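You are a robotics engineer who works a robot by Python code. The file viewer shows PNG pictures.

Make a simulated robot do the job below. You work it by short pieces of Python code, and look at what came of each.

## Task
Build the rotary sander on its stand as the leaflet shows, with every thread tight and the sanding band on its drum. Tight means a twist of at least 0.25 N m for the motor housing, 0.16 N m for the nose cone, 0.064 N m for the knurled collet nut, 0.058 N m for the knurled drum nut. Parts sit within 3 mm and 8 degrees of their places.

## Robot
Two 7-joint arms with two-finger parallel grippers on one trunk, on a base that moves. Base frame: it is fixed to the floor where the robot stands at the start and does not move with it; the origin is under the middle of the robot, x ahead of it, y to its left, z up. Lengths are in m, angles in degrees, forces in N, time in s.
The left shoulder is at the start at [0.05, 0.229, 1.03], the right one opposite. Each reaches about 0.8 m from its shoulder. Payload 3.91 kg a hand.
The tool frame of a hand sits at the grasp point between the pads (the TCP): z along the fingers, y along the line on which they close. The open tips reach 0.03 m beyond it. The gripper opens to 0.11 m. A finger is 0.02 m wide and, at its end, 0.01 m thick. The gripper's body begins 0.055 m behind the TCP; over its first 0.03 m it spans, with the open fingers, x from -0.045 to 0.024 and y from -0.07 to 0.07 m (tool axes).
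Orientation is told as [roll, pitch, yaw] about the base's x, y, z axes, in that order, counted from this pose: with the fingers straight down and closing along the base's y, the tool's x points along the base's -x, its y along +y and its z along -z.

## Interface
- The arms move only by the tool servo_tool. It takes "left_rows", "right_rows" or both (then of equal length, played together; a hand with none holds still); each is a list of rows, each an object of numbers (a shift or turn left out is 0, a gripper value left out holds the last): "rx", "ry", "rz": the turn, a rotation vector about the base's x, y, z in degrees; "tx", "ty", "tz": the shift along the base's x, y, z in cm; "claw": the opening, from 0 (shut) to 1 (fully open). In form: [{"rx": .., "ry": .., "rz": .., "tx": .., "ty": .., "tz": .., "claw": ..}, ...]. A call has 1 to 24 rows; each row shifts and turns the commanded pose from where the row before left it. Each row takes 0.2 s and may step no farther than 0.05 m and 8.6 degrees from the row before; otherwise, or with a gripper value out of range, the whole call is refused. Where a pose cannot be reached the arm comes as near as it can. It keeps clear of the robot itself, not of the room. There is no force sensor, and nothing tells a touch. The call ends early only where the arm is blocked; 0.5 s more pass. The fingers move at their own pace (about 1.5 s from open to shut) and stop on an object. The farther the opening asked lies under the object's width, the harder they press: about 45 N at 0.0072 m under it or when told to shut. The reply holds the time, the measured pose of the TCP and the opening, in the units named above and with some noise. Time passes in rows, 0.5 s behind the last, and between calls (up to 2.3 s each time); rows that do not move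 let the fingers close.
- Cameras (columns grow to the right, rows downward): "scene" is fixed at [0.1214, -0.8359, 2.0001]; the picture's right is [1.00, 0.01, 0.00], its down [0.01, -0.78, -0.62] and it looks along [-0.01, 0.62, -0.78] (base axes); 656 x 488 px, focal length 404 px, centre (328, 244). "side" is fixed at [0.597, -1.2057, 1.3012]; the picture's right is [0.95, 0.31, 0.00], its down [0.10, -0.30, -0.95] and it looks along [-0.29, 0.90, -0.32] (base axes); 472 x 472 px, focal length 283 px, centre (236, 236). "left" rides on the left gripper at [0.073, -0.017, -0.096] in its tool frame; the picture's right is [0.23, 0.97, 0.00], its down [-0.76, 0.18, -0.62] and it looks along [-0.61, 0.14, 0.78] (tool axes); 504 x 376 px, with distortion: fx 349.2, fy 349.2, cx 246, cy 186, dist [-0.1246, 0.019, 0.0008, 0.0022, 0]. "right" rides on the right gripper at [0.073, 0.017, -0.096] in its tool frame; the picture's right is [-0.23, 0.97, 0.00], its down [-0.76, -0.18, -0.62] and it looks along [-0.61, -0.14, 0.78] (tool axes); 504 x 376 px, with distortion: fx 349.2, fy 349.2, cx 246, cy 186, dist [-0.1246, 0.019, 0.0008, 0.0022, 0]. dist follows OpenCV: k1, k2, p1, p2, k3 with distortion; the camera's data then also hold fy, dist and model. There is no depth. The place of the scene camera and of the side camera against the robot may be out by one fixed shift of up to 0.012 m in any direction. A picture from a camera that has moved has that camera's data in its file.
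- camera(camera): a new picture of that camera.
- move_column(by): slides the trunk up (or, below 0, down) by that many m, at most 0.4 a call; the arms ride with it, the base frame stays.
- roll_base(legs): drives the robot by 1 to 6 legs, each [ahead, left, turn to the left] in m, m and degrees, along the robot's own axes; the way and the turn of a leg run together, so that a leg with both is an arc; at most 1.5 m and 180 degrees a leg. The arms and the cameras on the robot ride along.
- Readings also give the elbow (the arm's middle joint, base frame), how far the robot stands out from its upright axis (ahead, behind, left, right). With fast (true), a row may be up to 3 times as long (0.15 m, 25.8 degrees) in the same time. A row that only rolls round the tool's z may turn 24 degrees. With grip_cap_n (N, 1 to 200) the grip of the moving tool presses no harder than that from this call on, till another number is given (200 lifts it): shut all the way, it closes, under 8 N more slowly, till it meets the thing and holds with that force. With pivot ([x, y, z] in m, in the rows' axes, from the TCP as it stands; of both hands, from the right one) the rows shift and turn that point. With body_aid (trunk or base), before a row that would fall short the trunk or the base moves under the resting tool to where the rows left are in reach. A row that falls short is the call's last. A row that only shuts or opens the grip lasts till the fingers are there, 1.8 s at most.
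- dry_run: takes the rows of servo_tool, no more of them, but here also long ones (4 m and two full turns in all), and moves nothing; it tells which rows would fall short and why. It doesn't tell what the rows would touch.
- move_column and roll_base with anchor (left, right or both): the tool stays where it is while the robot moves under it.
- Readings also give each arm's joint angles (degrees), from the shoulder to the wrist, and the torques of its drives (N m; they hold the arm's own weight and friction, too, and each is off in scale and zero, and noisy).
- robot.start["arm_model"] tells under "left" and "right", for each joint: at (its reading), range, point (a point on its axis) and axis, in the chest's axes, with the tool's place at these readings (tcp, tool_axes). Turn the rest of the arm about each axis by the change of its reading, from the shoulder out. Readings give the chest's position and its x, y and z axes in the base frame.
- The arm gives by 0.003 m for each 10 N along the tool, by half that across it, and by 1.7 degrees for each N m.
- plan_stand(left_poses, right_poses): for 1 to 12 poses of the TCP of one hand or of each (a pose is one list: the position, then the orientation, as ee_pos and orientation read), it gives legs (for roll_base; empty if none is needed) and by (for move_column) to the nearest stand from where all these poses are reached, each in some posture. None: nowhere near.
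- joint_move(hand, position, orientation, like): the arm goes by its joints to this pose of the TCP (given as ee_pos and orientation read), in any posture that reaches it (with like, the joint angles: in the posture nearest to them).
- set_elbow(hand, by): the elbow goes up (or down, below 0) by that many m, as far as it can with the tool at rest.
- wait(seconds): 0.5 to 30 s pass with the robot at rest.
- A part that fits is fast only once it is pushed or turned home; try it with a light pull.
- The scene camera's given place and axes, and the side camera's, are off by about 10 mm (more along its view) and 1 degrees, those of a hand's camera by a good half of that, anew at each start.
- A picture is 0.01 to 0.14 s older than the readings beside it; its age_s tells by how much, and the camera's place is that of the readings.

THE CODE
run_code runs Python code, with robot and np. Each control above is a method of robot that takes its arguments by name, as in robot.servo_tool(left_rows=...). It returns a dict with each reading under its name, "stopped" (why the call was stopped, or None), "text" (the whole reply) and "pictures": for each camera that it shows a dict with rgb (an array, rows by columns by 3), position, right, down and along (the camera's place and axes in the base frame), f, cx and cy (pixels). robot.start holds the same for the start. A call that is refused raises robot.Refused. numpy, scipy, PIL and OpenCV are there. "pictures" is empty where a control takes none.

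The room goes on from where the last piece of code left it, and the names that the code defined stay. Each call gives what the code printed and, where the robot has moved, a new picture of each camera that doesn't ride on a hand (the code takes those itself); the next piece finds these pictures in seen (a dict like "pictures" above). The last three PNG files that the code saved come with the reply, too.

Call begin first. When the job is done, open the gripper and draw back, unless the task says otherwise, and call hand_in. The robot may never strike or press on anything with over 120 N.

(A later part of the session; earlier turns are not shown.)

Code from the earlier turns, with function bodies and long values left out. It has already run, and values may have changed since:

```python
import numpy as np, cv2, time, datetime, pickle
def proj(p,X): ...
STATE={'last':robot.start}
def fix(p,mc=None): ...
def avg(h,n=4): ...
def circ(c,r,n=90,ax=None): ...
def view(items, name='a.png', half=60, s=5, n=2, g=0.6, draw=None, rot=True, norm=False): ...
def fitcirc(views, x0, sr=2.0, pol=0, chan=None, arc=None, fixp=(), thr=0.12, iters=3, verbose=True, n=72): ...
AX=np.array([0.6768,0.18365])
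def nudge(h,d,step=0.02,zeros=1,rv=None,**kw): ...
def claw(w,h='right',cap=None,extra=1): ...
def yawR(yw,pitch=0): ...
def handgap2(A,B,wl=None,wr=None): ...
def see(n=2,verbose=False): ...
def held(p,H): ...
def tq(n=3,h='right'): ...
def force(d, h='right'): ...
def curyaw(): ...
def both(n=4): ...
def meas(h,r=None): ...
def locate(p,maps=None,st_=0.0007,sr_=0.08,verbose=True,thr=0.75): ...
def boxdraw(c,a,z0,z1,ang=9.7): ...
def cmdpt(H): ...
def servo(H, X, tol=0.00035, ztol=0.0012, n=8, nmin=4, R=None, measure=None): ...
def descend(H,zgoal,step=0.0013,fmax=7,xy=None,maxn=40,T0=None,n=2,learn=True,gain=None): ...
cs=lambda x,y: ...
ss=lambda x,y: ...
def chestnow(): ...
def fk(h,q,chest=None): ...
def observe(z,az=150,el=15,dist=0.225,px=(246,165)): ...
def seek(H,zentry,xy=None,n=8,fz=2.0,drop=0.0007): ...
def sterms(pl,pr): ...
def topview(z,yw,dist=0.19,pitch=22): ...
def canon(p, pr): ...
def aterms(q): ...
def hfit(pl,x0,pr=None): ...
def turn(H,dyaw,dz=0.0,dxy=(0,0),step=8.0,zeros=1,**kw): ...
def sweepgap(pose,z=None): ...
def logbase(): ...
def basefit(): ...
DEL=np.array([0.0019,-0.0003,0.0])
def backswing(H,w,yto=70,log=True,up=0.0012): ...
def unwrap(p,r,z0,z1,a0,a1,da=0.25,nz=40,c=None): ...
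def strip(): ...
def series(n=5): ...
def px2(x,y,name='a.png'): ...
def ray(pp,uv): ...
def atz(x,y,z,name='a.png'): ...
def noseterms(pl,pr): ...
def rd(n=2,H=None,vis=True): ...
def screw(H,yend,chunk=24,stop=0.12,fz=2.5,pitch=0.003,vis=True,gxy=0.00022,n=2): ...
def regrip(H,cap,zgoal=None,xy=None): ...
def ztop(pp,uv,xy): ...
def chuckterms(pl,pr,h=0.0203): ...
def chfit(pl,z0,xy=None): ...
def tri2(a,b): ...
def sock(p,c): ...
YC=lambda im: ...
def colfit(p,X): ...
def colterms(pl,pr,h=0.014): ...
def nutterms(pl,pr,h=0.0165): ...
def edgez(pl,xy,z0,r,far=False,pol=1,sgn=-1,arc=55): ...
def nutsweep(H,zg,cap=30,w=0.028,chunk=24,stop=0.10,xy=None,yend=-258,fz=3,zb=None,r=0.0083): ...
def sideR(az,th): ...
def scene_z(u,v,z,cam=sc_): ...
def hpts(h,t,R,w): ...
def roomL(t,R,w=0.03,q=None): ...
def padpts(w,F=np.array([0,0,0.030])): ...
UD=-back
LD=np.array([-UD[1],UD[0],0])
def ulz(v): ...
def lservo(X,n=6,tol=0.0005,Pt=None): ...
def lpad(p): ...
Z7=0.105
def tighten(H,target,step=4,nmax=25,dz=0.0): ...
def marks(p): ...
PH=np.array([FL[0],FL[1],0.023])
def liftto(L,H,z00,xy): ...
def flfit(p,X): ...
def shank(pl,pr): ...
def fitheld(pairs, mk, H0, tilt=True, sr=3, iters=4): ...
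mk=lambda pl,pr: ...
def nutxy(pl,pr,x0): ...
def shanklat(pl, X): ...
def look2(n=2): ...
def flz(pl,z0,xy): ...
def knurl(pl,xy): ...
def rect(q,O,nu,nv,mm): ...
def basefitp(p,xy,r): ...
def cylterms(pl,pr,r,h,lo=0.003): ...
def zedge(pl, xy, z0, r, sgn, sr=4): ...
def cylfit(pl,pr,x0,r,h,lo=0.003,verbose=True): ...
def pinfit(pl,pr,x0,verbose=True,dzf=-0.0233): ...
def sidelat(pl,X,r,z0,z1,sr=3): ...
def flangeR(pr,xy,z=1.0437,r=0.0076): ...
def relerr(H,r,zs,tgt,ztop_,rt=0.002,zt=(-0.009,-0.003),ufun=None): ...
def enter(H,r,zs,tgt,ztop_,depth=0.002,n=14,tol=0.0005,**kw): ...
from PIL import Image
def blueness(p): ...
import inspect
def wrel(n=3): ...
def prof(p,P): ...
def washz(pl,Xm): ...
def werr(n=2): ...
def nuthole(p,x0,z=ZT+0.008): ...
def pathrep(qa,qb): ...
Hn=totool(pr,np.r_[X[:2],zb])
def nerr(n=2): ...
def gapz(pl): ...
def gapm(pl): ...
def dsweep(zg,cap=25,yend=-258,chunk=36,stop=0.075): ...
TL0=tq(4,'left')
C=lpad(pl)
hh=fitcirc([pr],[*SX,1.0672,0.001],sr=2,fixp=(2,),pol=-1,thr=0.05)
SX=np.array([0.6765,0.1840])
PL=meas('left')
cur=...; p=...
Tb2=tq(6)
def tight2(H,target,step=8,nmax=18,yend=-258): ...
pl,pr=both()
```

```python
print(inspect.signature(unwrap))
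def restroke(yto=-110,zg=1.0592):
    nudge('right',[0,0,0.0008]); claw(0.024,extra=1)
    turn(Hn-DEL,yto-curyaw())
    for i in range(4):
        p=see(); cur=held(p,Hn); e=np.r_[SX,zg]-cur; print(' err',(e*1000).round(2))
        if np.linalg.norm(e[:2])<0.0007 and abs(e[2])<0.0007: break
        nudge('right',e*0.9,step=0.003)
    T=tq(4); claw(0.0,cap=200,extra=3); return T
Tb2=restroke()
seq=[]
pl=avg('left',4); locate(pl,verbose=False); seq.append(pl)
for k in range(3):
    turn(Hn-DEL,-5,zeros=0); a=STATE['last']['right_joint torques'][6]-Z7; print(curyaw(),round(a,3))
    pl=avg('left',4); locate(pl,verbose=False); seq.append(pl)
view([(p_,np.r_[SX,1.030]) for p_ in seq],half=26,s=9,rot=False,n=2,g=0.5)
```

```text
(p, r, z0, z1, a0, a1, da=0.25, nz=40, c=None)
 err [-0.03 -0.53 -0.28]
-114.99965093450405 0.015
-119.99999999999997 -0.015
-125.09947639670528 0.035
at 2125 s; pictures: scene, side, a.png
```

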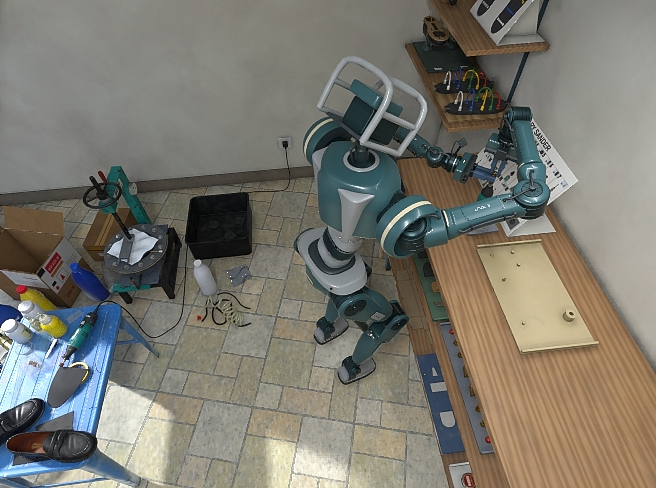

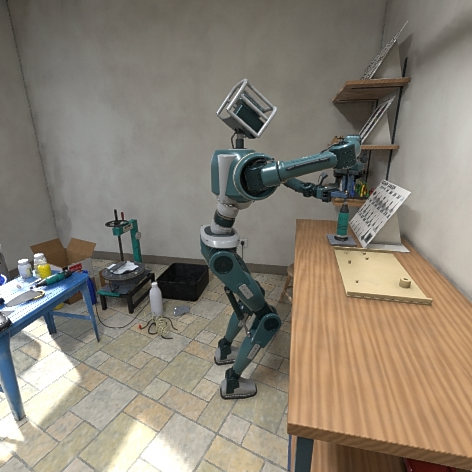

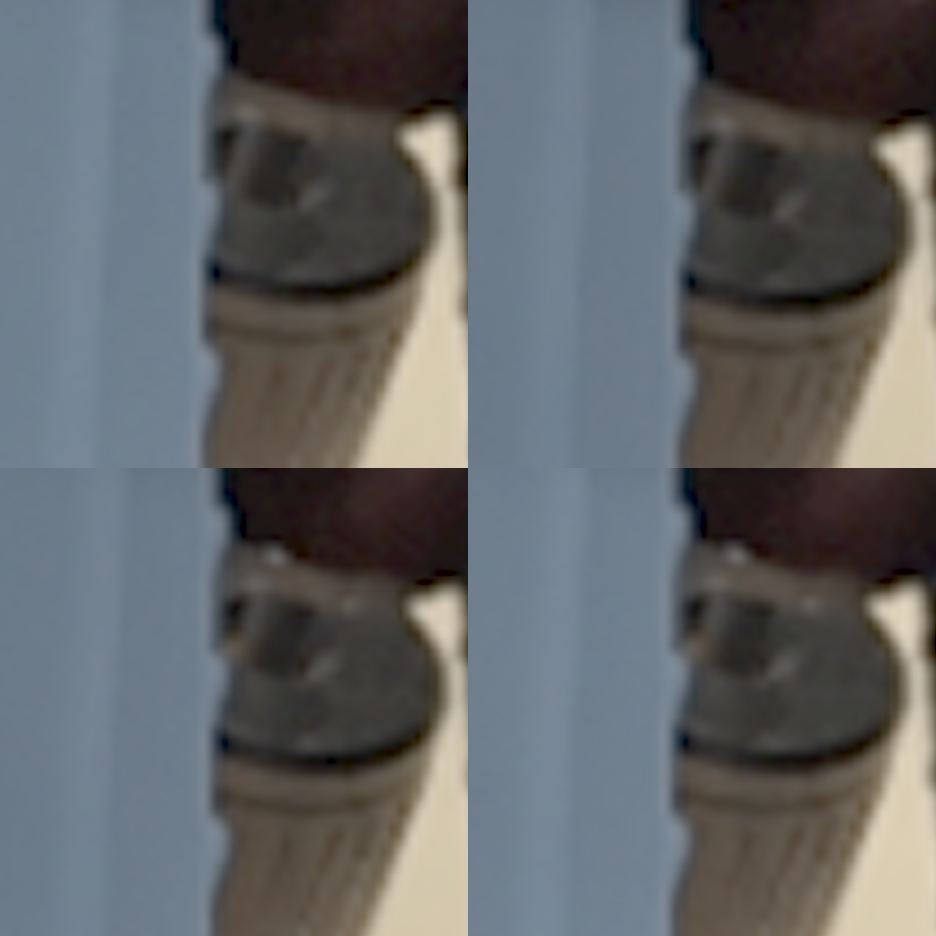

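```python
from scipy.ndimage import map_coordinates, gaussian_filter1d
c0=np.r_[SX,1.025]; c=fix(seq[0])['position']-c0; a0=np.arctan2(c[1],c[0])
A=a0+np.radians(np.arange(-5,60,0.5)); 
def knurl(p_,ref=seq[0]):
    out=0
    for z in np.linspace(1.019,1.029,21):
        P=np.c_[SX[0]+0.0085*np.cos(A),SX[1]+0.0085*np.sin(A),np.full(len(A),z)]; uv=proj(fix(ref),P)
        out=out+map_coordinates(p_['rgb'].astype(float).mean(2),[uv[:,1],uv[:,0]],order=3)
    out/=21; return out-gaussian_filter1d(out,12)
K=[knurl(p_) for p_ in seq]
for k in K:
    cc=[np.corrcoef(K[0][20:-20],np.roll(k,s)[20:-20])[0,1] for s in range(-14,15)]; print((np.argmax(cc)-14)*0.5, round(max(cc),2), k.std().round(2))
im=np.vstack([np.tile(k,(12,1)) for k in K]); im=np.clip(128+im*20,0,255).astype(np.uint8); Image.fromarray(im).resize((im.shape[1]*6,im.shape[0]*4),Image.BICUBIC).save('a.png')
```

```text
0.0 1.0 3.14
0.0 1.0 2.93
0.0 1.0 3.06
0.0 1.0 3.19
at 2125 s; pictures: a.png
```

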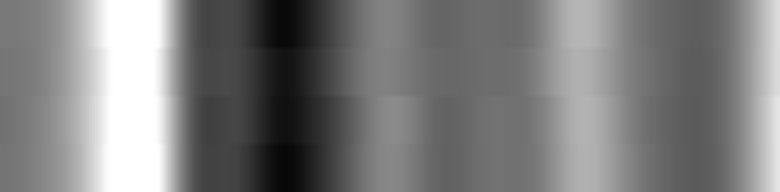

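```python
R2=tight2(Hn,0.10)
pl,pr=both()
print(np.round(knurl(pl)[60::4],1)); print(np.round(K[-1][60::4],1))
view([(pl,np.r_[SX,1.05]),(pr,np.r_[SX,1.057])],half=75,s=4,rot=False)
```

```text
-132.8 twist 0.035 then 0.015 F [-0.3  0.3  0.3] w 0.0128 0.0145
-141.0 twist 0.005 then -0.015 F [-0.1  0.3  0.1] w 0.0128 0.0145
-148.9 twist 0.035 then 0.010 F [-0.1  0.1 -2.4] w 0.0128 0.0145
-156.9 twist 0.025 then 0.025 F [-0.2 -0.  -3.1] w 0.0128 0.0145
-165.1 twist 0.035 then 0.020 F [ 0.   0.6 -2.8] w 0.0125 0.0145
-173.1 twist 0.075 then 0.050 F [-0.   0.2 -0.3] w 0.0125 0.0145
-176.8 twist 0.055 then 0.020 F [-0.   0.4  0. ] w 0.0125 0.0145
-181.1 twist 0.025 then 0.010 F [-0.1 -0.  -0.1] w 0.0125 0.0145
-184.9 twist 0.035 then 0.010 F [-0.1 -0.2  0.2] w 0.0125 0.0145
-192.9 twist 0.025 then 0.005 F [ 0.3  0.3 -2.7] w 0.0125 0.0145
-200.9 twist 0.055 then 0.025 F [ 1.3 -0.  -0.4] w 0.0125 0.0145
-205.1 twist 0.075 then 0.010 F [ 0.8  1.  -0.1] w 0.0125 0.0145
-208.9 twist 0.015 then -0.010 F [ 0.4  0.7 -2.5] w 0.0125 0.0145
-213.0 twist 0.055 then 0.035 F [ 1.3  0.4 -0.8] w 0.0125 0.0145
-217.1 twist 0.075 then 0.025 F [ 0.5 -0.1 -0.2] w 0.0125 0.0145
-220.8 twist 0.075 then 0.045 F [ 0.1 -1.  -0.2] w 0.0125 0.0145
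-224.8 twist 0.065 then 0.025 F [-0.  -0.8 -2.7] w 0.0125 0.0145
-228.8 twist 0.075 then 0.035 F [-0.9 -1.7 -1. ] w 0.0125 0.0145
 loc [0, 103] corr mm [-1.02 -1.83 -0.58] deg [-0.05  0.03 -0.1 ] med px 0.1
 loc [36, 147] corr mm [-0.99  0.01  0.1 ] deg [0.04 0.03 0.06] med px 0.19
[-0.5 -1.6 -1.7 -1.3 -1.3 -0.6  1.5  2.5  1.1 -0.6 -1.3 -1.6 -2.1 -1.9 -0.3  2.   3.2  3. ]
[-0.7  0.4 -0.2 -1.3 -1.4 -0.8 -0.7 -0.5  0.9  2.4  2.   0.4 -0.8 -1.6 -1.8 -1.1  1.1  4.1]
at 2144 s; pictures: scene, side, a.png
```

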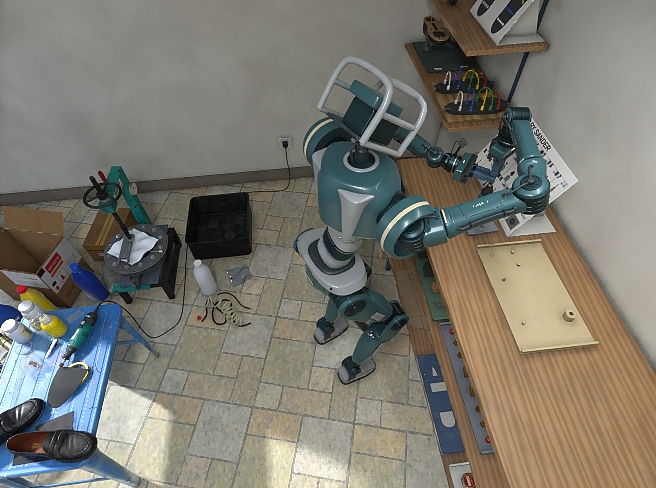

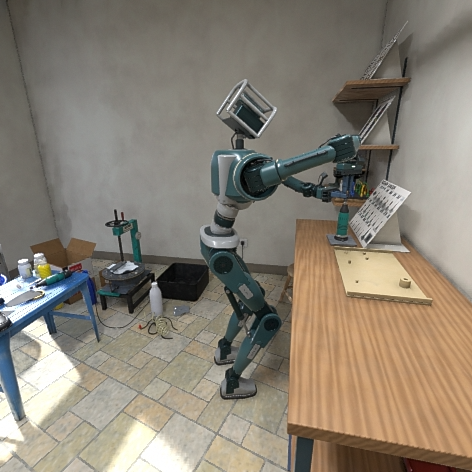

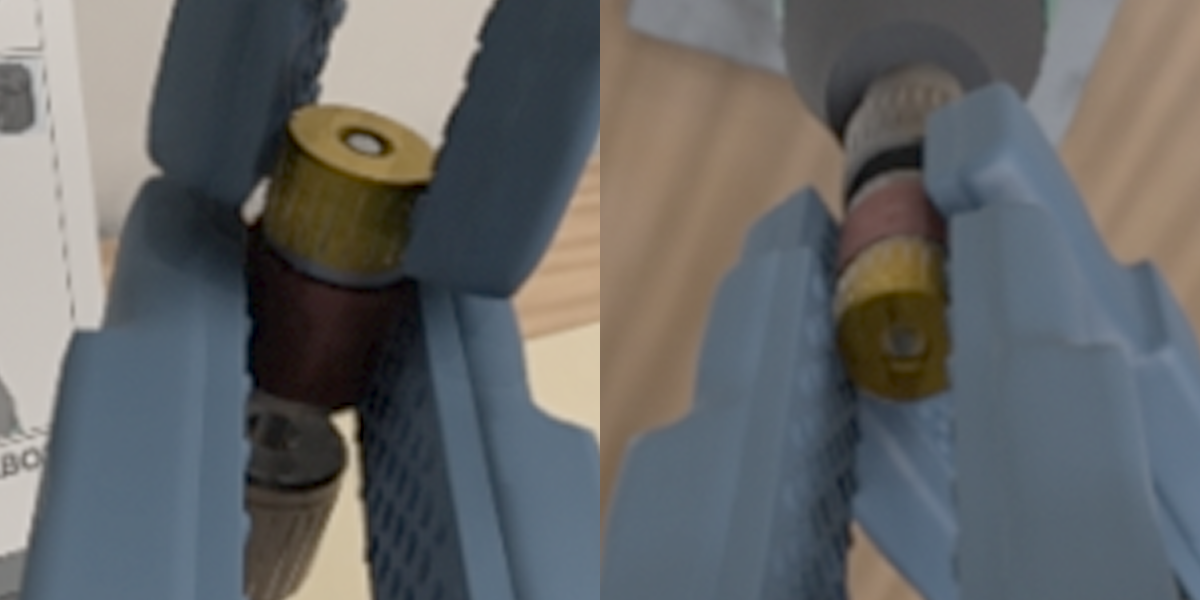

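```python
nudge('right',[0,0,0.0008]); claw(0.024,extra=1)
nudge('right',[0,0,0.018],step=0.01); turn(Hn-DEL,-210-curyaw())
claw(0.03,h='left',extra=2)
nudge('left',[0,0,-0.02],step=0.006)
ZH2=1.0262
p=lservo(np.r_[SX,ZH2]+UD*0.002,n=5,tol=0.0006,Pt=PH)
pl,pr=both(); C=lpad(pl); print((C-np.r_[SX,0]).round(4))
view([(pl,np.r_[SX,1.035]),(pr,np.r_[SX,1.035])],half=95,s=3,rot=False,draw=[C,circ(np.r_[SX,1.0343],0.0085,24)])
```

```text
left err ulz [ 0.87 -0.34 -0.97]
  left err ulz [ 0.16 -0.15 -0.12]
 loc [0, 87] corr mm [-0.51 -0.9   0.6 ] deg [-0.01 -0.06 -0.06] med px 0.09
 loc [42, 50] corr mm [-1.86 -0.33  0.3 ] deg [-0.01  0.09 -0.02] med px 0.22
[[ 0.0163  0.0096  1.0165]
 [ 0.0163  0.0096  1.0359]
 [-0.0002 -0.0186  1.0166]
 [-0.0002 -0.0186  1.036 ]]
at 2150 s; pictures: scene, side, a.png
```

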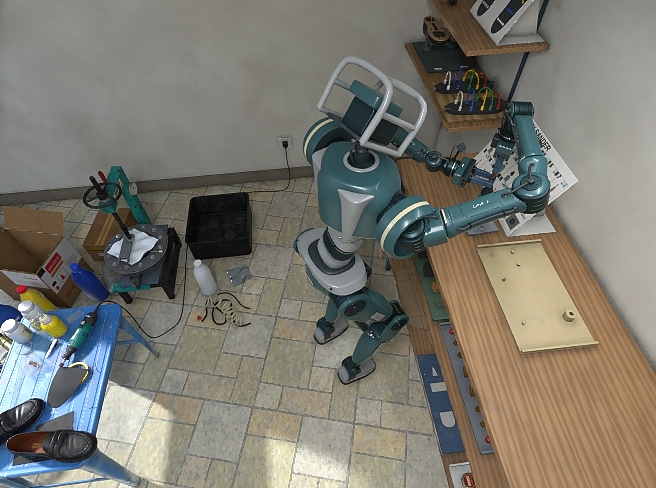

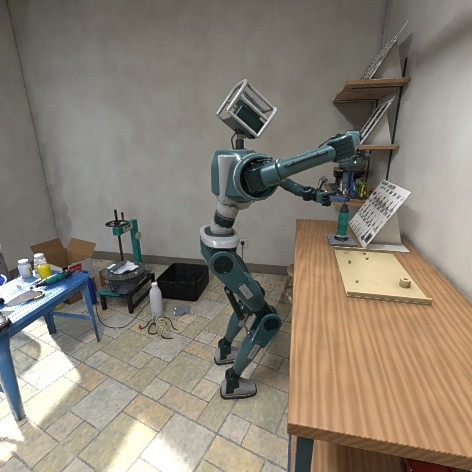

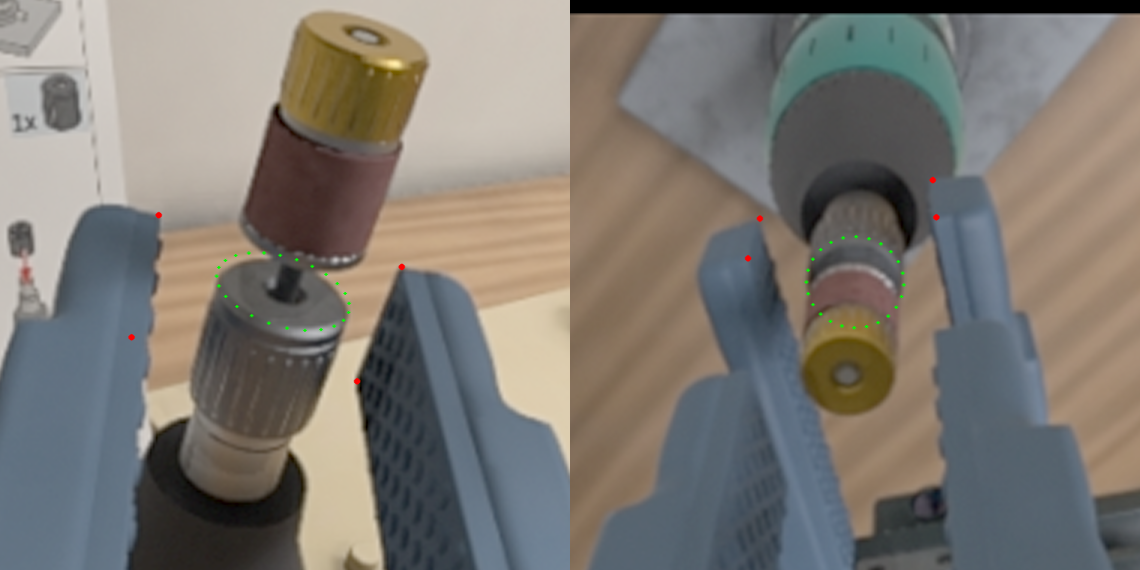

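```python
TL0=tq(4,'left')
claw(0.0,h='left',cap=15,extra=3)
claw(0.0,h='left',cap=200,extra=3)
print('wl',STATE['last']['left_gripper_width'], force(tq(4,'left')-TL0,'left').round(1))
pl,pr=both()
hh=fitcirc([pr],[*SX,1.0672,0.001],sr=2,fixp=(2,),pol=-1,thr=0.05); print(hh); SX2=hh[:2].copy()
turn(Hn-DEL,70)
B_=[]
for k in range(10):
    turn(Hn-DEL,-3.5,zeros=0); a=STATE['last']['right_joint torques'][6]-Z7; T=tq(2); B_.append((a,T[6]-Z7))
B_=np.array(B_); print('free baseline',B_.mean(0).round(3),B_.std(0).round(3),curyaw())
p=see(); cur=held(p,Hn); nudge('right',np.r_[SX2,1.0625]-cur,step=0.006)
for i in range(4):
    p=see(); cur=held(p,Hn); e=np.r_[SX2,1.0585]-cur; print(' err',(e*1000).round(2))
    if np.linalg.norm(e[:2])<0.0007 and abs(e[2])<0.0007: break
    nudge('right',e*0.9,step=0.003)
Tb2=tq(6)
pl,pr=both()
view([(pl,np.r_[SX,1.047]),(pr,np.r_[SX,1.057])],half=75,s=4,rot=False)
```

```text
wl 0.0159 [ 0.3 -0.3  0.1]
 loc [0, 103] corr mm [-0.07 -1.33  0.48] deg [-0.01 -0.05 -0.09] med px 0.1
 loc [43, 54] corr mm [-1.75 -0.33  0.22] deg [-0.01  0.08 -0.01] med px 0.21
circle [0.6765 0.1851 1.0672 0.0013] n 72 med px 0.09
[0.6766 0.1851 1.0672 0.0013]
free baseline [ 0.004 -0.012] [0.031 0.015] -175.19947639670528
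 err [-0.82 -0.5  -3.1 ]
 err [ 0.41 -0.28 -0.62]
 loc [0, 101] corr mm [-0.08 -1.26  0.48] deg [-0.01 -0.05 -0.09] med px 0.1
 loc [85, 0] corr mm [-1.2   0.29  0.21] deg [0.03 0.07 0.05] med px 0.11
at 2172 s; pictures: scene, side, a.png
```

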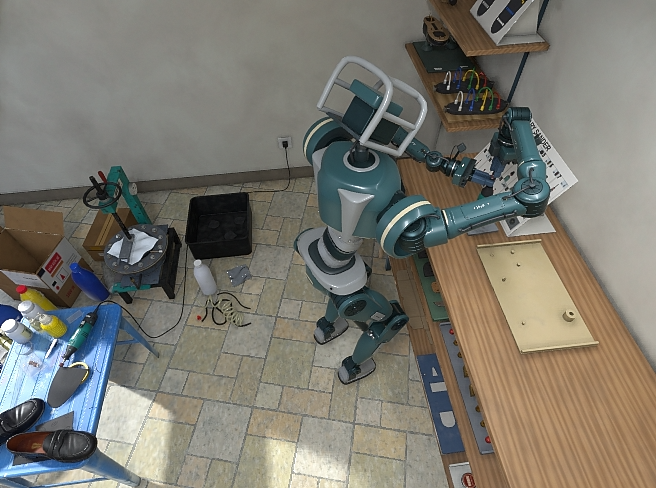

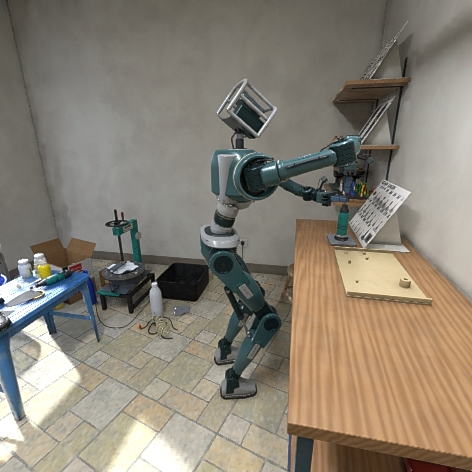

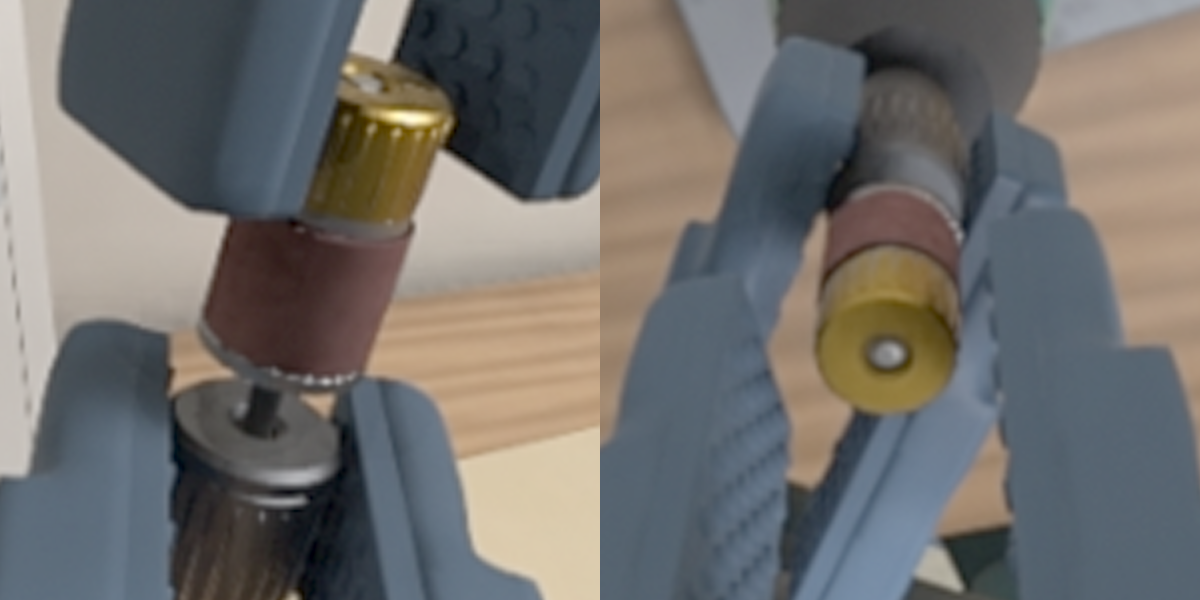

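```python
claw(0.0,cap=200,extra=3)
print('w',STATE['last']['right_gripper_width'],force(tq(3)-Tb2).round(1))
seq=[avg('left',3)]
R3=[]; Fp=np.zeros(3)
for i in range(14):
    dxy=np.clip(-Fp[:2]*0.0002,-0.0005,0.0005); dz=np.clip((-Fp[2]-1.0)*0.0002,-0.0005,0.0005)
    turn(Hn-DEL,-3.5,zeros=0,dz=dz,dxy=dxy); a=STATE['last']['right_joint torques'][6]-Z7; ql=np.array(STATE['last']['left_joint torques'])-TL0
    T=tq(2); R3.append(a); Fp=force(T-Tb2)
    print(round(curyaw(),1),'twist %.3f then %.3f'%(a,T[6]-Z7),'F',Fp.round(1),'w',STATE['last']['right_gripper_width'],STATE['last']['left_gripper_width'],'L',ql[4:].round(2))
    seq.append(avg('left',2))
    if (len(R3)>=3 and np.mean(R3[-3:])>0.09) or (len(R3)>=2 and np.mean(R3[-2:])>0.11): print('reached'); break
locate(seq[0],verbose=False); locate(seq[-1],verbose=False)
view([(seq[0],np.r_[SX,1.04]),(seq[-1],np.r_[SX,1.04])],half=60,s=5,rot=False)
```

```text
w 0.0131 [-0.   0.8 -0.2]
-178.5 twist 0.025 then -0.005 F [-0.1  0.5  0.1] w 0.0131 0.0159 L [-0.06  0.06 -0.04]
-181.8 twist 0.035 then 0.015 F [-0.1  0.3  0.1] w 0.0131 0.0159 L [-0.06 -0.04 -0.05]
-185.3 twist 0.065 then 0.020 F [-0.1  0.  -2.5] w 0.0131 0.0159 L [-0.05 -0.04 -0.05]
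-189.0 twist 0.035 then 0.000 F [-0.2  0.1 -0.8] w 0.0131 0.0159 L [ 0.   -0.03 -0.02]
-192.6 twist 0.065 then 0.025 F [-0.2 -0.  -2.4] w 0.0131 0.0159 L [-0.06 -0.09 -0.05]
-195.9 twist 0.045 then 0.015 F [ 0.6 -0.4 -0.5] w 0.0131 0.0159 L [ 0.04 -0.13 -0.05]
-199.4 twist 0.065 then 0.035 F [ 0.3 -0.1 -0.2] w 0.0131 0.0159 L [-0.05 -0.07 -0.05]
-203.1 twist 0.035 then 0.030 F [-0.   0.7  0.1] w 0.0131 0.0159 L [-0.16  0.07  0.02]
-206.5 twist 0.065 then 0.020 F [ 0.8 -0.3 -0.1] w 0.0131 0.0159 L [ 0.01  0.03 -0.1 ]
-209.9 twist 0.085 then 0.040 F [ 0.5 -0.5 -2.5] w 0.0131 0.0159 L [-0.08 -0.09 -0.03]
-213.3 twist 0.035 then 0.025 F [-0.1 -1.  -0.3] w 0.0131 0.0159 L [ 0.06 -0.35 -0.06]
-217.1 twist 0.055 then 0.015 F [-0.2 -1.3  0.1] w 0.0131 0.0159 L [-0.04 -0.34  0.01]
-220.5 twist 0.035 then -0.005 F [ 0.  -0.2  0.1] w 0.0131 0.0159 L [ 0.07 -0.2  -0.05]
-223.9 twist 0.035 then 0.020 F [ 0.2 -0.  -2.6] w 0.0131 0.0159 L [-0.02 -0.15 -0.05]
at 2189 s; pictures: scene, side, a.png
```

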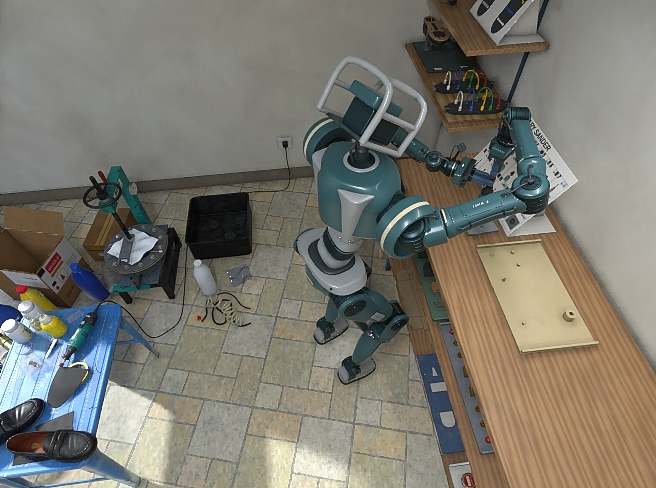

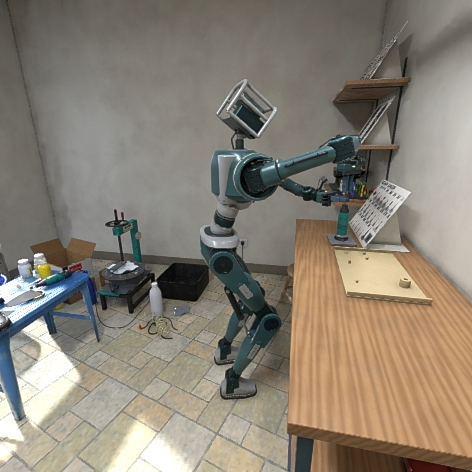

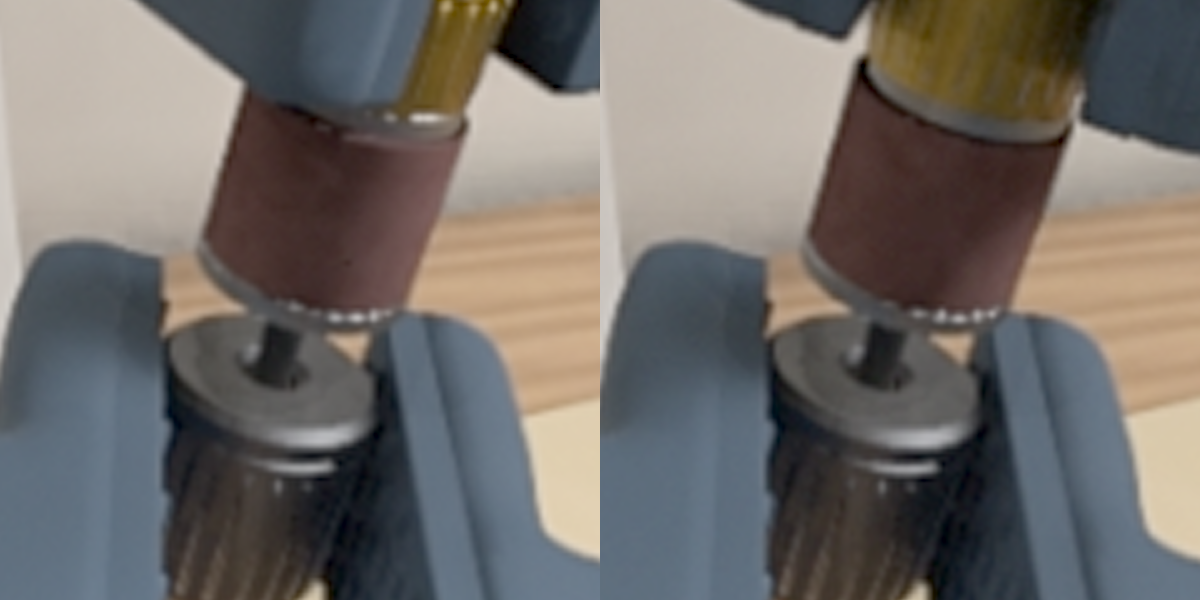

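```python
ref=seq[0]
c0=np.r_[SX2,1.05]; c=fix(ref)['position']-c0; a0=np.arctan2(c[1],c[0])
A=a0+np.radians(np.arange(-70,70,0.5))
def strip(p_,r,zs,ref=ref,cxy=SX2,chan=None):
    out=[]
    g=p_['rgb'].astype(float).mean(2)
    for z in zs:
        P=np.c_[cxy[0]+r*np.cos(A),cxy[1]+r*np.sin(A),np.full(len(A),z)]; uv=proj(fix(ref),P)
        out.append(map_coordinates(g,[uv[:,1],uv[:,0]],order=3))
    return np.array(out)
rows=[]
for name,r,zs in (('dnut',0.007,np.linspace(1.0588,1.0605,6)),('band',0.0075,np.linspace(1.046,1.050,10)),('flange',0.0076,np.linspace(1.0428,1.0442,6)),('cnut',0.0085,np.linspace(1.021,1.028,10))):
    M=np.array([strip(p_,r,zs).mean(0) for p_ in seq]); M=M-gaussian_filter1d(M,14,axis=1); M=M/ (np.median(np.abs(M))*5+1e-6)
    rows.append(np.repeat(M,4,0)); rows.append(np.ones((3,M.shape[1]))*3)
im=np.clip(128+np.vstack(rows)*110,0,255).astype(np.uint8); Image.fromarray(im).resize((im.shape[1]*4,im.shape[0]*3),Image.BICUBIC).save('a.png')
```

```text
at 2189 s; pictures: a.png
```

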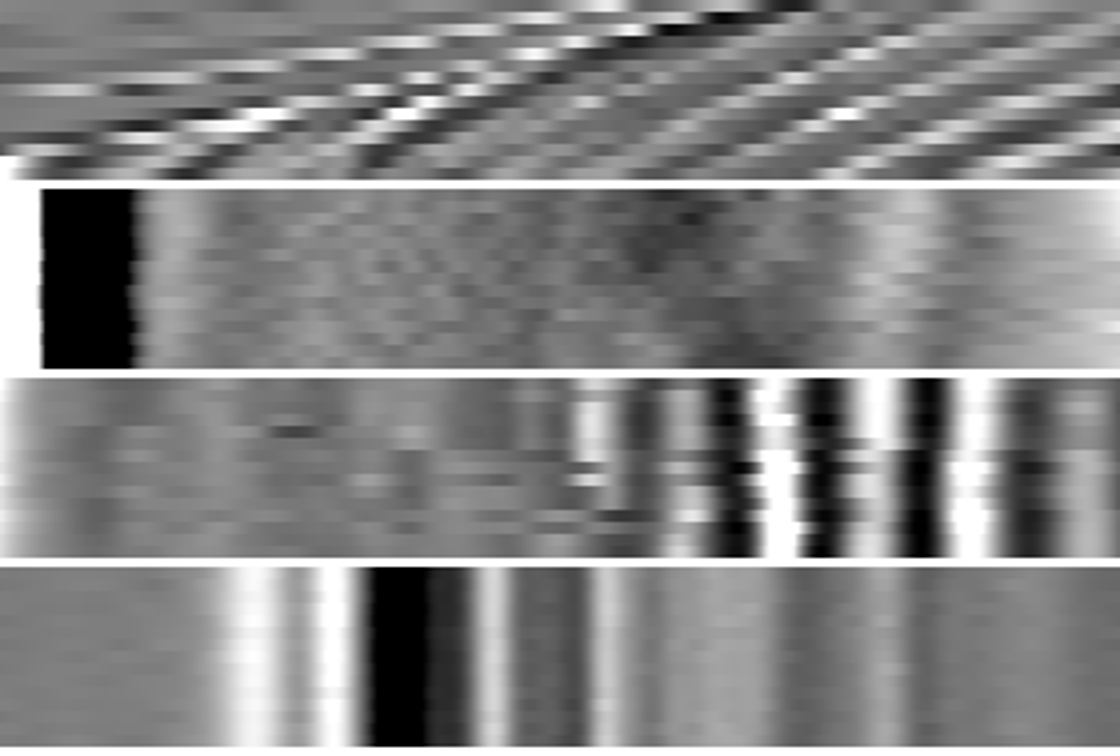

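```python
from scipy.ndimage import gaussian_filter
zs=np.linspace(1.0455,1.054,35)
U=np.array([strip(p_,0.0075,zs) for p_ in seq])
Uh=np.array([u-gaussian_filter(u,(5,10)) for u in U])
sel=slice(50,250)
print('static corr', [round(np.corrcoef(Uh[0][:,sel].ravel(),Uh[k][:,sel].ravel())[0,1],2) for k in range(1,15)])
for lag in (1,2,3,5):
    cc=np.zeros(81)
    for k in range(len(seq)-lag):
        for j,s in enumerate(range(-40,41)):
            cc[j]+=np.corrcoef(Uh[k][:,sel].ravel(),np.roll(Uh[k+lag],s,1)[:,sel].ravel())[0,1]
    cc/=len(seq)-lag; o=np.argsort(-cc)[:4]; print(lag,[( (j-40)*0.5,round(cc[j],2)) for j in o],'at 0:',round(cc[40],2),'at +-',round(cc[min(80,40+7*lag)],2),round(cc[max(0,40-7*lag)],2))
im=np.vstack([np.vstack([Uh[k],np.ones((2,len(A)))*9]) for k in (0,2,4,8,12,14)]); im=np.clip(128+im*35,0,255).astype(np.uint8); Image.fromarray(im).resize((im.shape[1]*3,im.shape[0]*4),Image.BICUBIC).save('a.png')
```

```text
static corr [np.float64(0.69), np.float64(0.66), np.float64(0.64), np.float64(0.63), np.float64(0.61), np.float64(0.58), np.float64(0.58), np.float64(0.55), np.float64(0.48), np.float64(0.37), np.float64(0.36), np.float64(0.36), np.float64(0.38), np.float64(0.35)]
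1 [(np.float64(0.5), np.float64(0.7)), (np.float64(0.0), np.float64(0.69)), (np.float64(1.0), np.float64(0.69)), (np.float64(-0.5), np.float64(0.69))] at 0: 0.69 at +- 0.58 0.54
2 [(np.float64(0.5), np.float64(0.65)), (np.float64(0.0), np.float64(0.65)), (np.float64(1.0), np.float64(0.65)), (np.float64(-0.5), np.float64(0.64))] at 0: 0.65 at +- 0.32 0.25
3 [(np.float64(0.5), np.float64(0.61)), (np.float64(1.0), np.float64(0.61)), (np.float64(0.0), np.float64(0.61)), (np.float64(1.5), np.float64(0.61))] at 0: 0.61 at +- 0.11 0.09
5 [(np.float64(1.0), np.float64(0.57)), (np.float64(1.5), np.float64(0.57)), (np.float64(0.5), np.float64(0.57)), (np.float64(2.0), np.float64(0.57))] at 0: 0.55 at +- -0.0 0.01
at 2189 s; pictures: a.png
```

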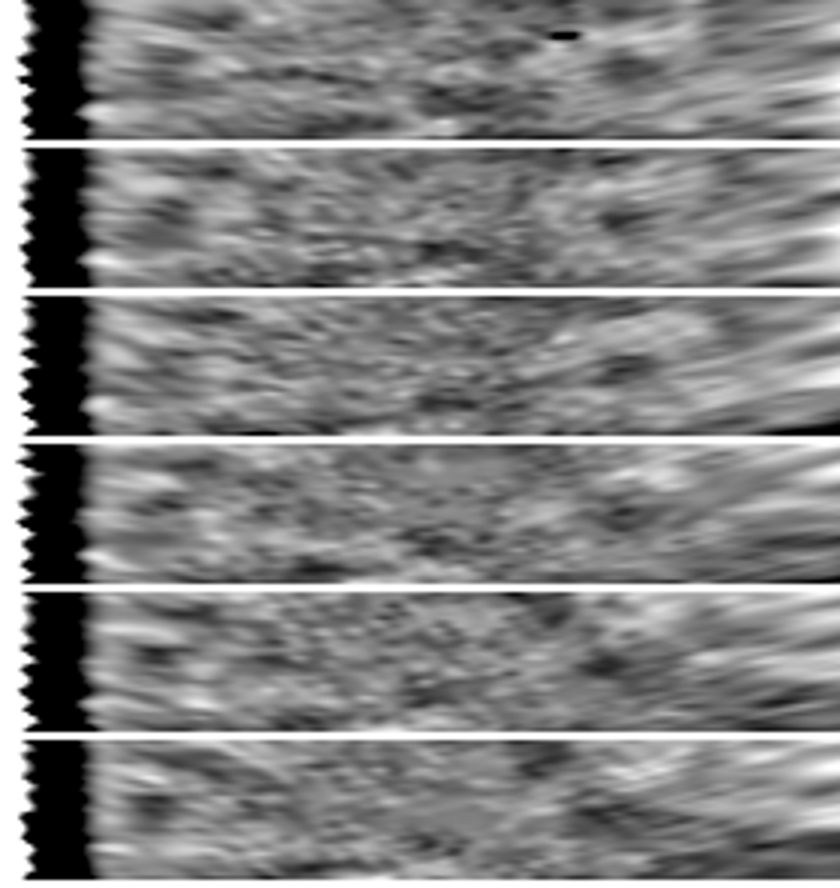

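```python
def bandtex(p_):
    # centre the strip on the band's own outline in this picture (left camera rides with the held spindle)
    q_=dict(ref); q_['rgb']=p_['rgb']
    cb=np.r_[SX2,1.05]; d=sidelat(q_,cb,0.0075,-0.002,0.003)
    u=strip(p_,0.0075,np.linspace(1.0455,1.0535,33),cxy=(cb+d)[:2]); u=gaussian_filter(u,(1,2))-gaussian_filter(u,(5,14)); return u,d@LD
def bandrot(u0,u1,rng=30):
    cc=[max(np.corrcoef(u0[4:-4,60:230].ravel(),np.roll(np.roll(u1,s,1),dz,0)[4:-4,60:230].ravel())[0,1] for dz in (-2,-1,0,1,2)) for s in range(-rng,rng+1)]
    j=int(np.argmax(cc)); return (j-rng)*0.5, round(cc[j],2)
u0,d0=bandtex(seq[0])
print([(bandrot(u0,bandtex(p_)[0]),round(bandtex(p_)[1]*1000,2)) for p_ in seq[1::2]])
SX=SX2
Tb2=restroke(yto=-135,zg=1.0585)
print('w',STATE['last']['right_gripper_width'],force(tq(3)-Tb2).round(1))
pb=avg('left',4); print(bandrot(u0,bandtex(pb)[0]))
view([(ref,np.r_[SX,1.045]),(dict(ref,rgb=pb['rgb']),np.r_[SX,1.045])],half=60,s=5,rot=False)
```

```text
[((0.0, np.float64(0.85)), np.float64(-0.47)), ((0.5, np.float64(0.8)), np.float64(-0.47)), ((1.0, np.float64(0.79)), np.float64(-0.49)), ((1.5, np.float64(0.76)), np.float64(-0.45)), ((1.0, np.float64(0.61)), np.float64(-0.44)), ((2.0, np.float64(0.45)), np.float64(-0.51)), ((3.0, np.float64(0.5)), np.float64(-0.48))]
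 err [ 1.68 -0.59  0.42]
 err [-0.52 -0.62 -0.47]
 err [ 0.59 -0.82 -0.22]
 err [-0.49  0.35  0.25]
w 0.0126 [-0.1 -0.1 -2.2]
(3.0, np.float64(0.65))
at 2199 s; pictures: scene, side, a.png
```

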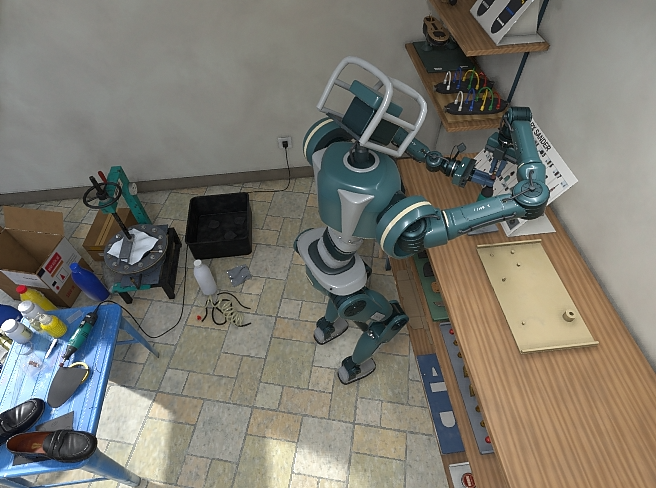

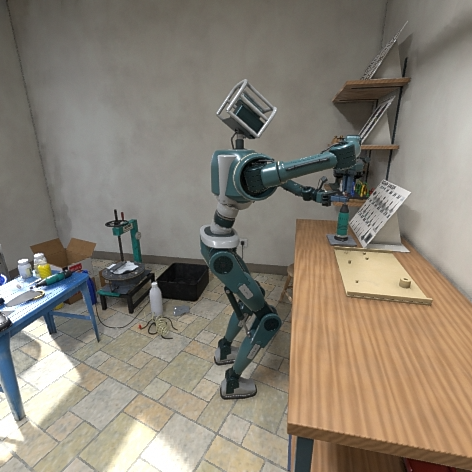

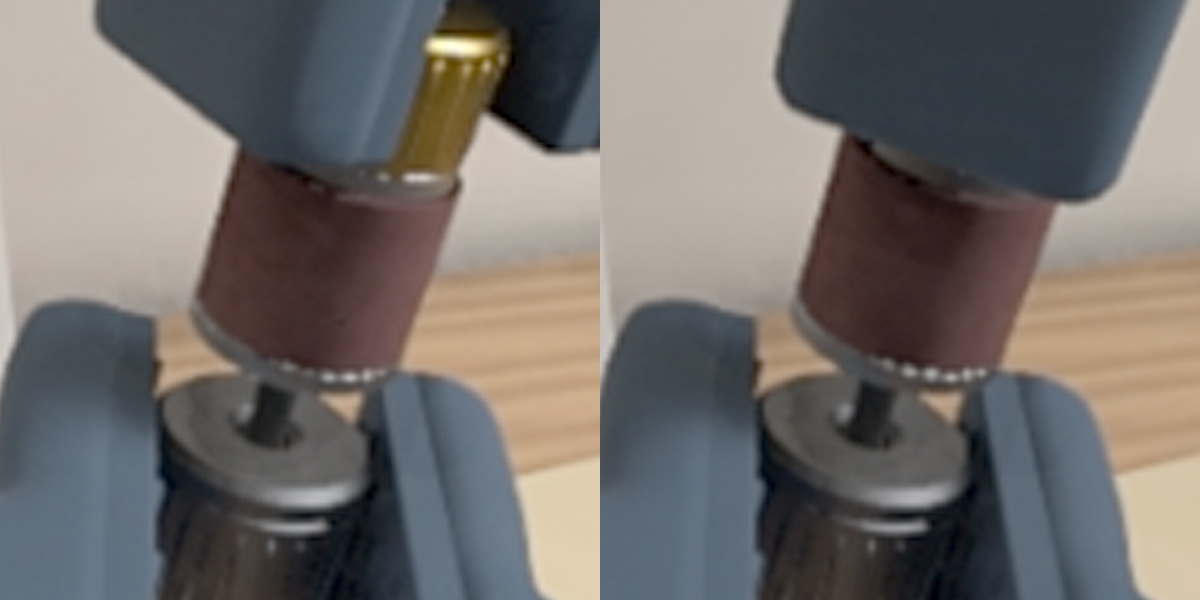

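```python
R4=[]; Fp=np.zeros(3); seq2=[pb]; ub=bandtex(pb)[0]
def cknurl(p_):
    M=strip(p_,0.0085,np.linspace(1.021,1.028,10)).mean(0); return M-gaussian_filter1d(M,14)
k0=cknurl(seq[0])
def crot(p_):
    k=cknurl(p_); cc=[np.corrcoef(k0[110:260],np.roll(k,s)[110:260])[0,1] for s in range(-14,15)]; return (int(np.argmax(cc))-14)*0.5, round(max(cc),2)
for i in range(14):
    if curyaw()-8<-258: break
    dxy=np.clip(-Fp[:2]*0.0002,-0.0005,0.0005); dz=np.clip((-Fp[2]-1.0)*0.0002,-0.0005,0.0005)
    turn(Hn-DEL,-8,zeros=0,dz=dz,dxy=dxy); a=STATE['last']['right_joint torques'][6]-Z7
    T=tq(2); R4.append(a); Fp=force(T-Tb2); pb=avg('left',3); seq2.append(pb); br=bandrot(ub,bandtex(pb)[0])
    print(round(curyaw(),1),'twist %.3f then %.3f'%(a,T[6]-Z7),'F',Fp.round(1),'w',STATE['last']['right_gripper_width'],STATE['last']['left_gripper_width'],'band',br,'cnut',crot(pb))
    if (len(R4)>=3 and np.mean(R4[-3:])>0.095) or (len(R4)>=2 and np.mean(R4[-2:])>0.11): print('reached'); break
    if abs(br[0])>=7: print('band follows'); break
view([(dict(ref,rgb=seq2[0]['rgb']),np.r_[SX,1.045]),(dict(ref,rgb=pb['rgb']),np.r_[SX,1.045])],half=60,s=5,rot=False)
```

```text
-143.1 twist 0.055 then 0.030 F [ 0.6 -0.  -2.7] w 0.0126 0.0159 band (0.0, np.float64(0.88)) cnut (0.0, np.float64(0.99))
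-151.3 twist 0.095 then 0.045 F [-0.2  0.6 -3.1] w 0.0126 0.0159 band (0.5, np.float64(0.83)) cnut (0.0, np.float64(0.98))
-159.1 twist 0.035 then 0.010 F [-0.1 -0.2 -0. ] w 0.0126 0.0159 band (2.5, np.float64(0.48)) cnut (0.0, np.float64(0.99))
-167.0 twist -0.005 then -0.020 F [-0.2  0.   0.1] w 0.0126 0.0159 band (6.5, np.float64(0.36)) cnut (0.0, np.float64(0.99))
-175.2 twist -0.005 then -0.010 F [-0.1 -0.   0.2] w 0.0126 0.0159 band (15.0, np.float64(0.33)) cnut (0.0, np.float64(0.99))
band follows
at 2204 s; pictures: scene, side, a.png
```

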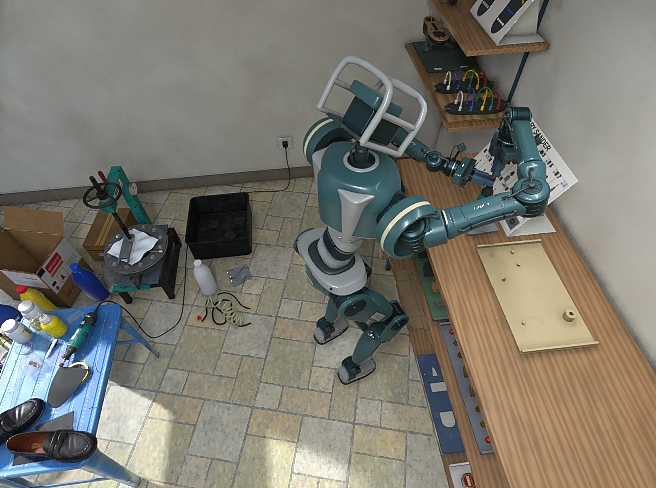

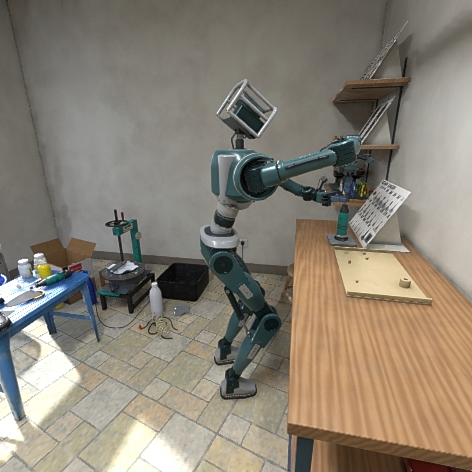

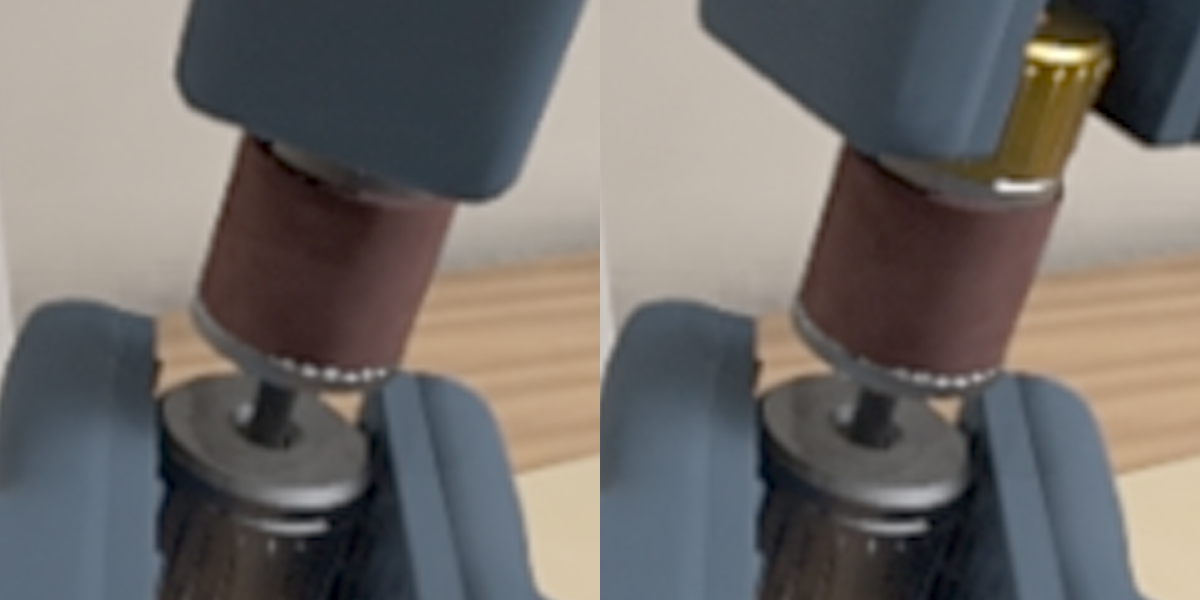

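```python
def bandtex(p_):
    q_=dict(ref); q_['rgb']=p_['rgb']
    cb=np.r_[SX2,1.05]; d=sidelat(q_,cb,0.0075,-0.002,0.003)
    u=strip(p_,0.0075,np.linspace(1.0455,1.0535,33),cxy=(cb+d)[:2]); u=u/gaussian_filter(u,(5,12)); u=u-u.mean(0,keepdims=True); return gaussian_filter(u,(1,2)),d@LD
def bandrot(u0,u1,rng=30):
    cc=[max(np.corrcoef(u0[4:-4,70:220].ravel(),np.roll(np.roll(u1,s,1),dz,0)[4:-4,70:220].ravel())[0,1] for dz in (-1,0,1)) for s in range(-rng,rng+1)]
    j=int(np.argmax(cc)); return (j-rng)*0.5, round(float(cc[j]),2)
Ub=[bandtex(p_)[0] for p_ in seq2]
print('step to step',[bandrot(Ub[k],Ub[k+1]) for k in range(len(Ub)-1)])
print('from first',[bandrot(Ub[0],u,60) for u in Ub[1:]])
R5=[]; seq3=[avg('left',5)]; up=bandtex(seq3[0])[0]; tot=0; Fp=np.zeros(3)
for i in range(9):
    dxy=np.clip(-Fp[:2]*0.0002,-0.0005,0.0005); dz=np.clip((-Fp[2]-1.0)*0.0002,-0.0005,0.0005)
    turn(Hn-DEL,4,zeros=0,dz=dz,dxy=dxy); a=STATE['last']['right_joint torques'][6]-Z7
    T=tq(2); R5.append(a); Fp=force(T-Tb2); pb=avg('left',5); seq3.append(pb); u=bandtex(pb)[0]; br=bandrot(up,u); up=u; tot+=br[0]
    print(round(curyaw(),1),'twist %.3f then %.3f'%(a,T[6]-Z7),'F',Fp.round(1),'band step',br,'tot',tot,'vs start',bandrot(Ub[0],u,60),'cnut',crot(pb))
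    if i>=3 and abs(br[0])<1.6 and br[1]>0.45: print('band stopped'); break
    if len(R5)>=2 and np.mean(R5[-2:])<-0.085: print('twist'); break
```

```text
step to step [(0.0, 0.86), (1.5, 0.83), (3.5, 0.17), (9.5, 0.73), (7.0, 0.34)]
from first [(0.0, 0.86), (1.5, 0.8), (30.0, 0.31), (30.0, 0.34), (18.5, 0.52)]
-171.0 twist 0.025 then -0.010 F [ 0.3 -0.2 -0.3] band step (-4.0, 0.65) tot -4.0 vs start (30.0, 0.26) cnut (0.0, np.float64(0.99))
-167.3 twist -0.065 then -0.045 F [ 0.1 -0.4 -0. ] band step (-3.0, 0.8) tot -7.0 vs start (30.0, 0.32) cnut (0.0, np.float64(0.99))
-163.1 twist -0.035 then -0.035 F [-0.1 -0.2  1.2] band step (-3.5, 0.63) tot -10.5 vs start (-30.0, 0.22) cnut (0.0, np.float64(0.99))
-159.4 twist -0.005 then -0.005 F [ 0.1 -0.2  0.3] band step (-4.5, 0.88) tot -15.0 vs start (30.0, 0.26) cnut (0.0, np.float64(0.99))
-155.0 twist -0.045 then -0.040 F [ 0.  -0.2  0.2] band step (-4.5, 0.87) tot -19.5 vs start (26.5, 0.28) cnut (0.0, np.float64(0.99))
-151.1 twist -0.055 then -0.025 F [-0.1 -0.3  0. ] band step (-4.0, 0.89) tot -23.5 vs start (23.0, 0.18) cnut (0.0, np.float64(0.99))
-147.3 twist -0.035 then -0.020 F [ 0.  -0.2  0.4] band step (-4.0, 0.91) tot -27.5 vs start (20.0, 0.18) cnut (0.0, np.float64(0.99))
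-143.1 twist 0.045 then 0.015 F [ 0.4 -0.  -0. ] band step (-3.5, 0.92) tot -31.0 vs start (22.5, 0.15) cnut (0.0, np.float64(0.99))
-139.3 twist -0.045 then -0.015 F [ 0.1 -0.2 -0. ] band step (-3.0, 0.91) tot -34.0 vs start (19.0, 0.16) cnut (0.0, np.float64(0.99))
at 2214 s; pictures: scene, side
```

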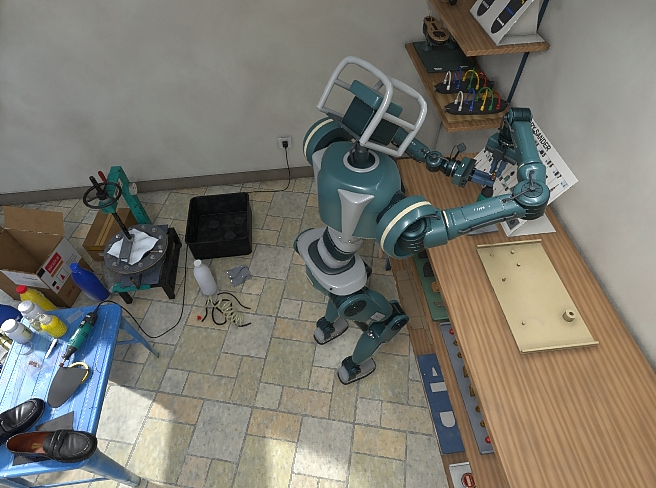

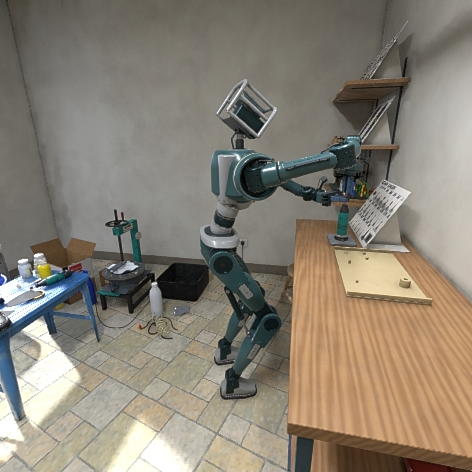

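```python
pA=avg('left',5)
print('F0',force(tq(4)-Tb2).round(1))
ims=[seq2[0],pA]
for k in range(2):
    nudge('right',[0,0,0.0011]); F=force(tq(3)-Tb2); pb=avg('left',4); ims.append(pb)
    print('F',F.round(1),'FL',force(tq(3,'left')-TL0,'left').round(1),STATE['last']['right_ee_pos'],STATE['last']['left_ee_pos'])
    if F[2]>2.5: break
view([(dict(ref,rgb=p_['rgb']),np.r_[SX,1.030]) for p_ in ims],half=70,s=3,rot=False,n=4)
```

```text
F0 [ 0.  -0.1 -0.1]
F [-0.1 -0.2  0.3] FL [ 0.1 -0.1  0. ] [0.6774, 0.1848, 1.0898] [0.6595, 0.1952, 1.0272]
F [-0.  -0.1  0.4] FL [ 0.2 -0.1 -0. ] [0.6776, 0.1854, 1.0933] [0.6595, 0.1953, 1.0272]
at 2220 s; pictures: scene, side, a.png
```

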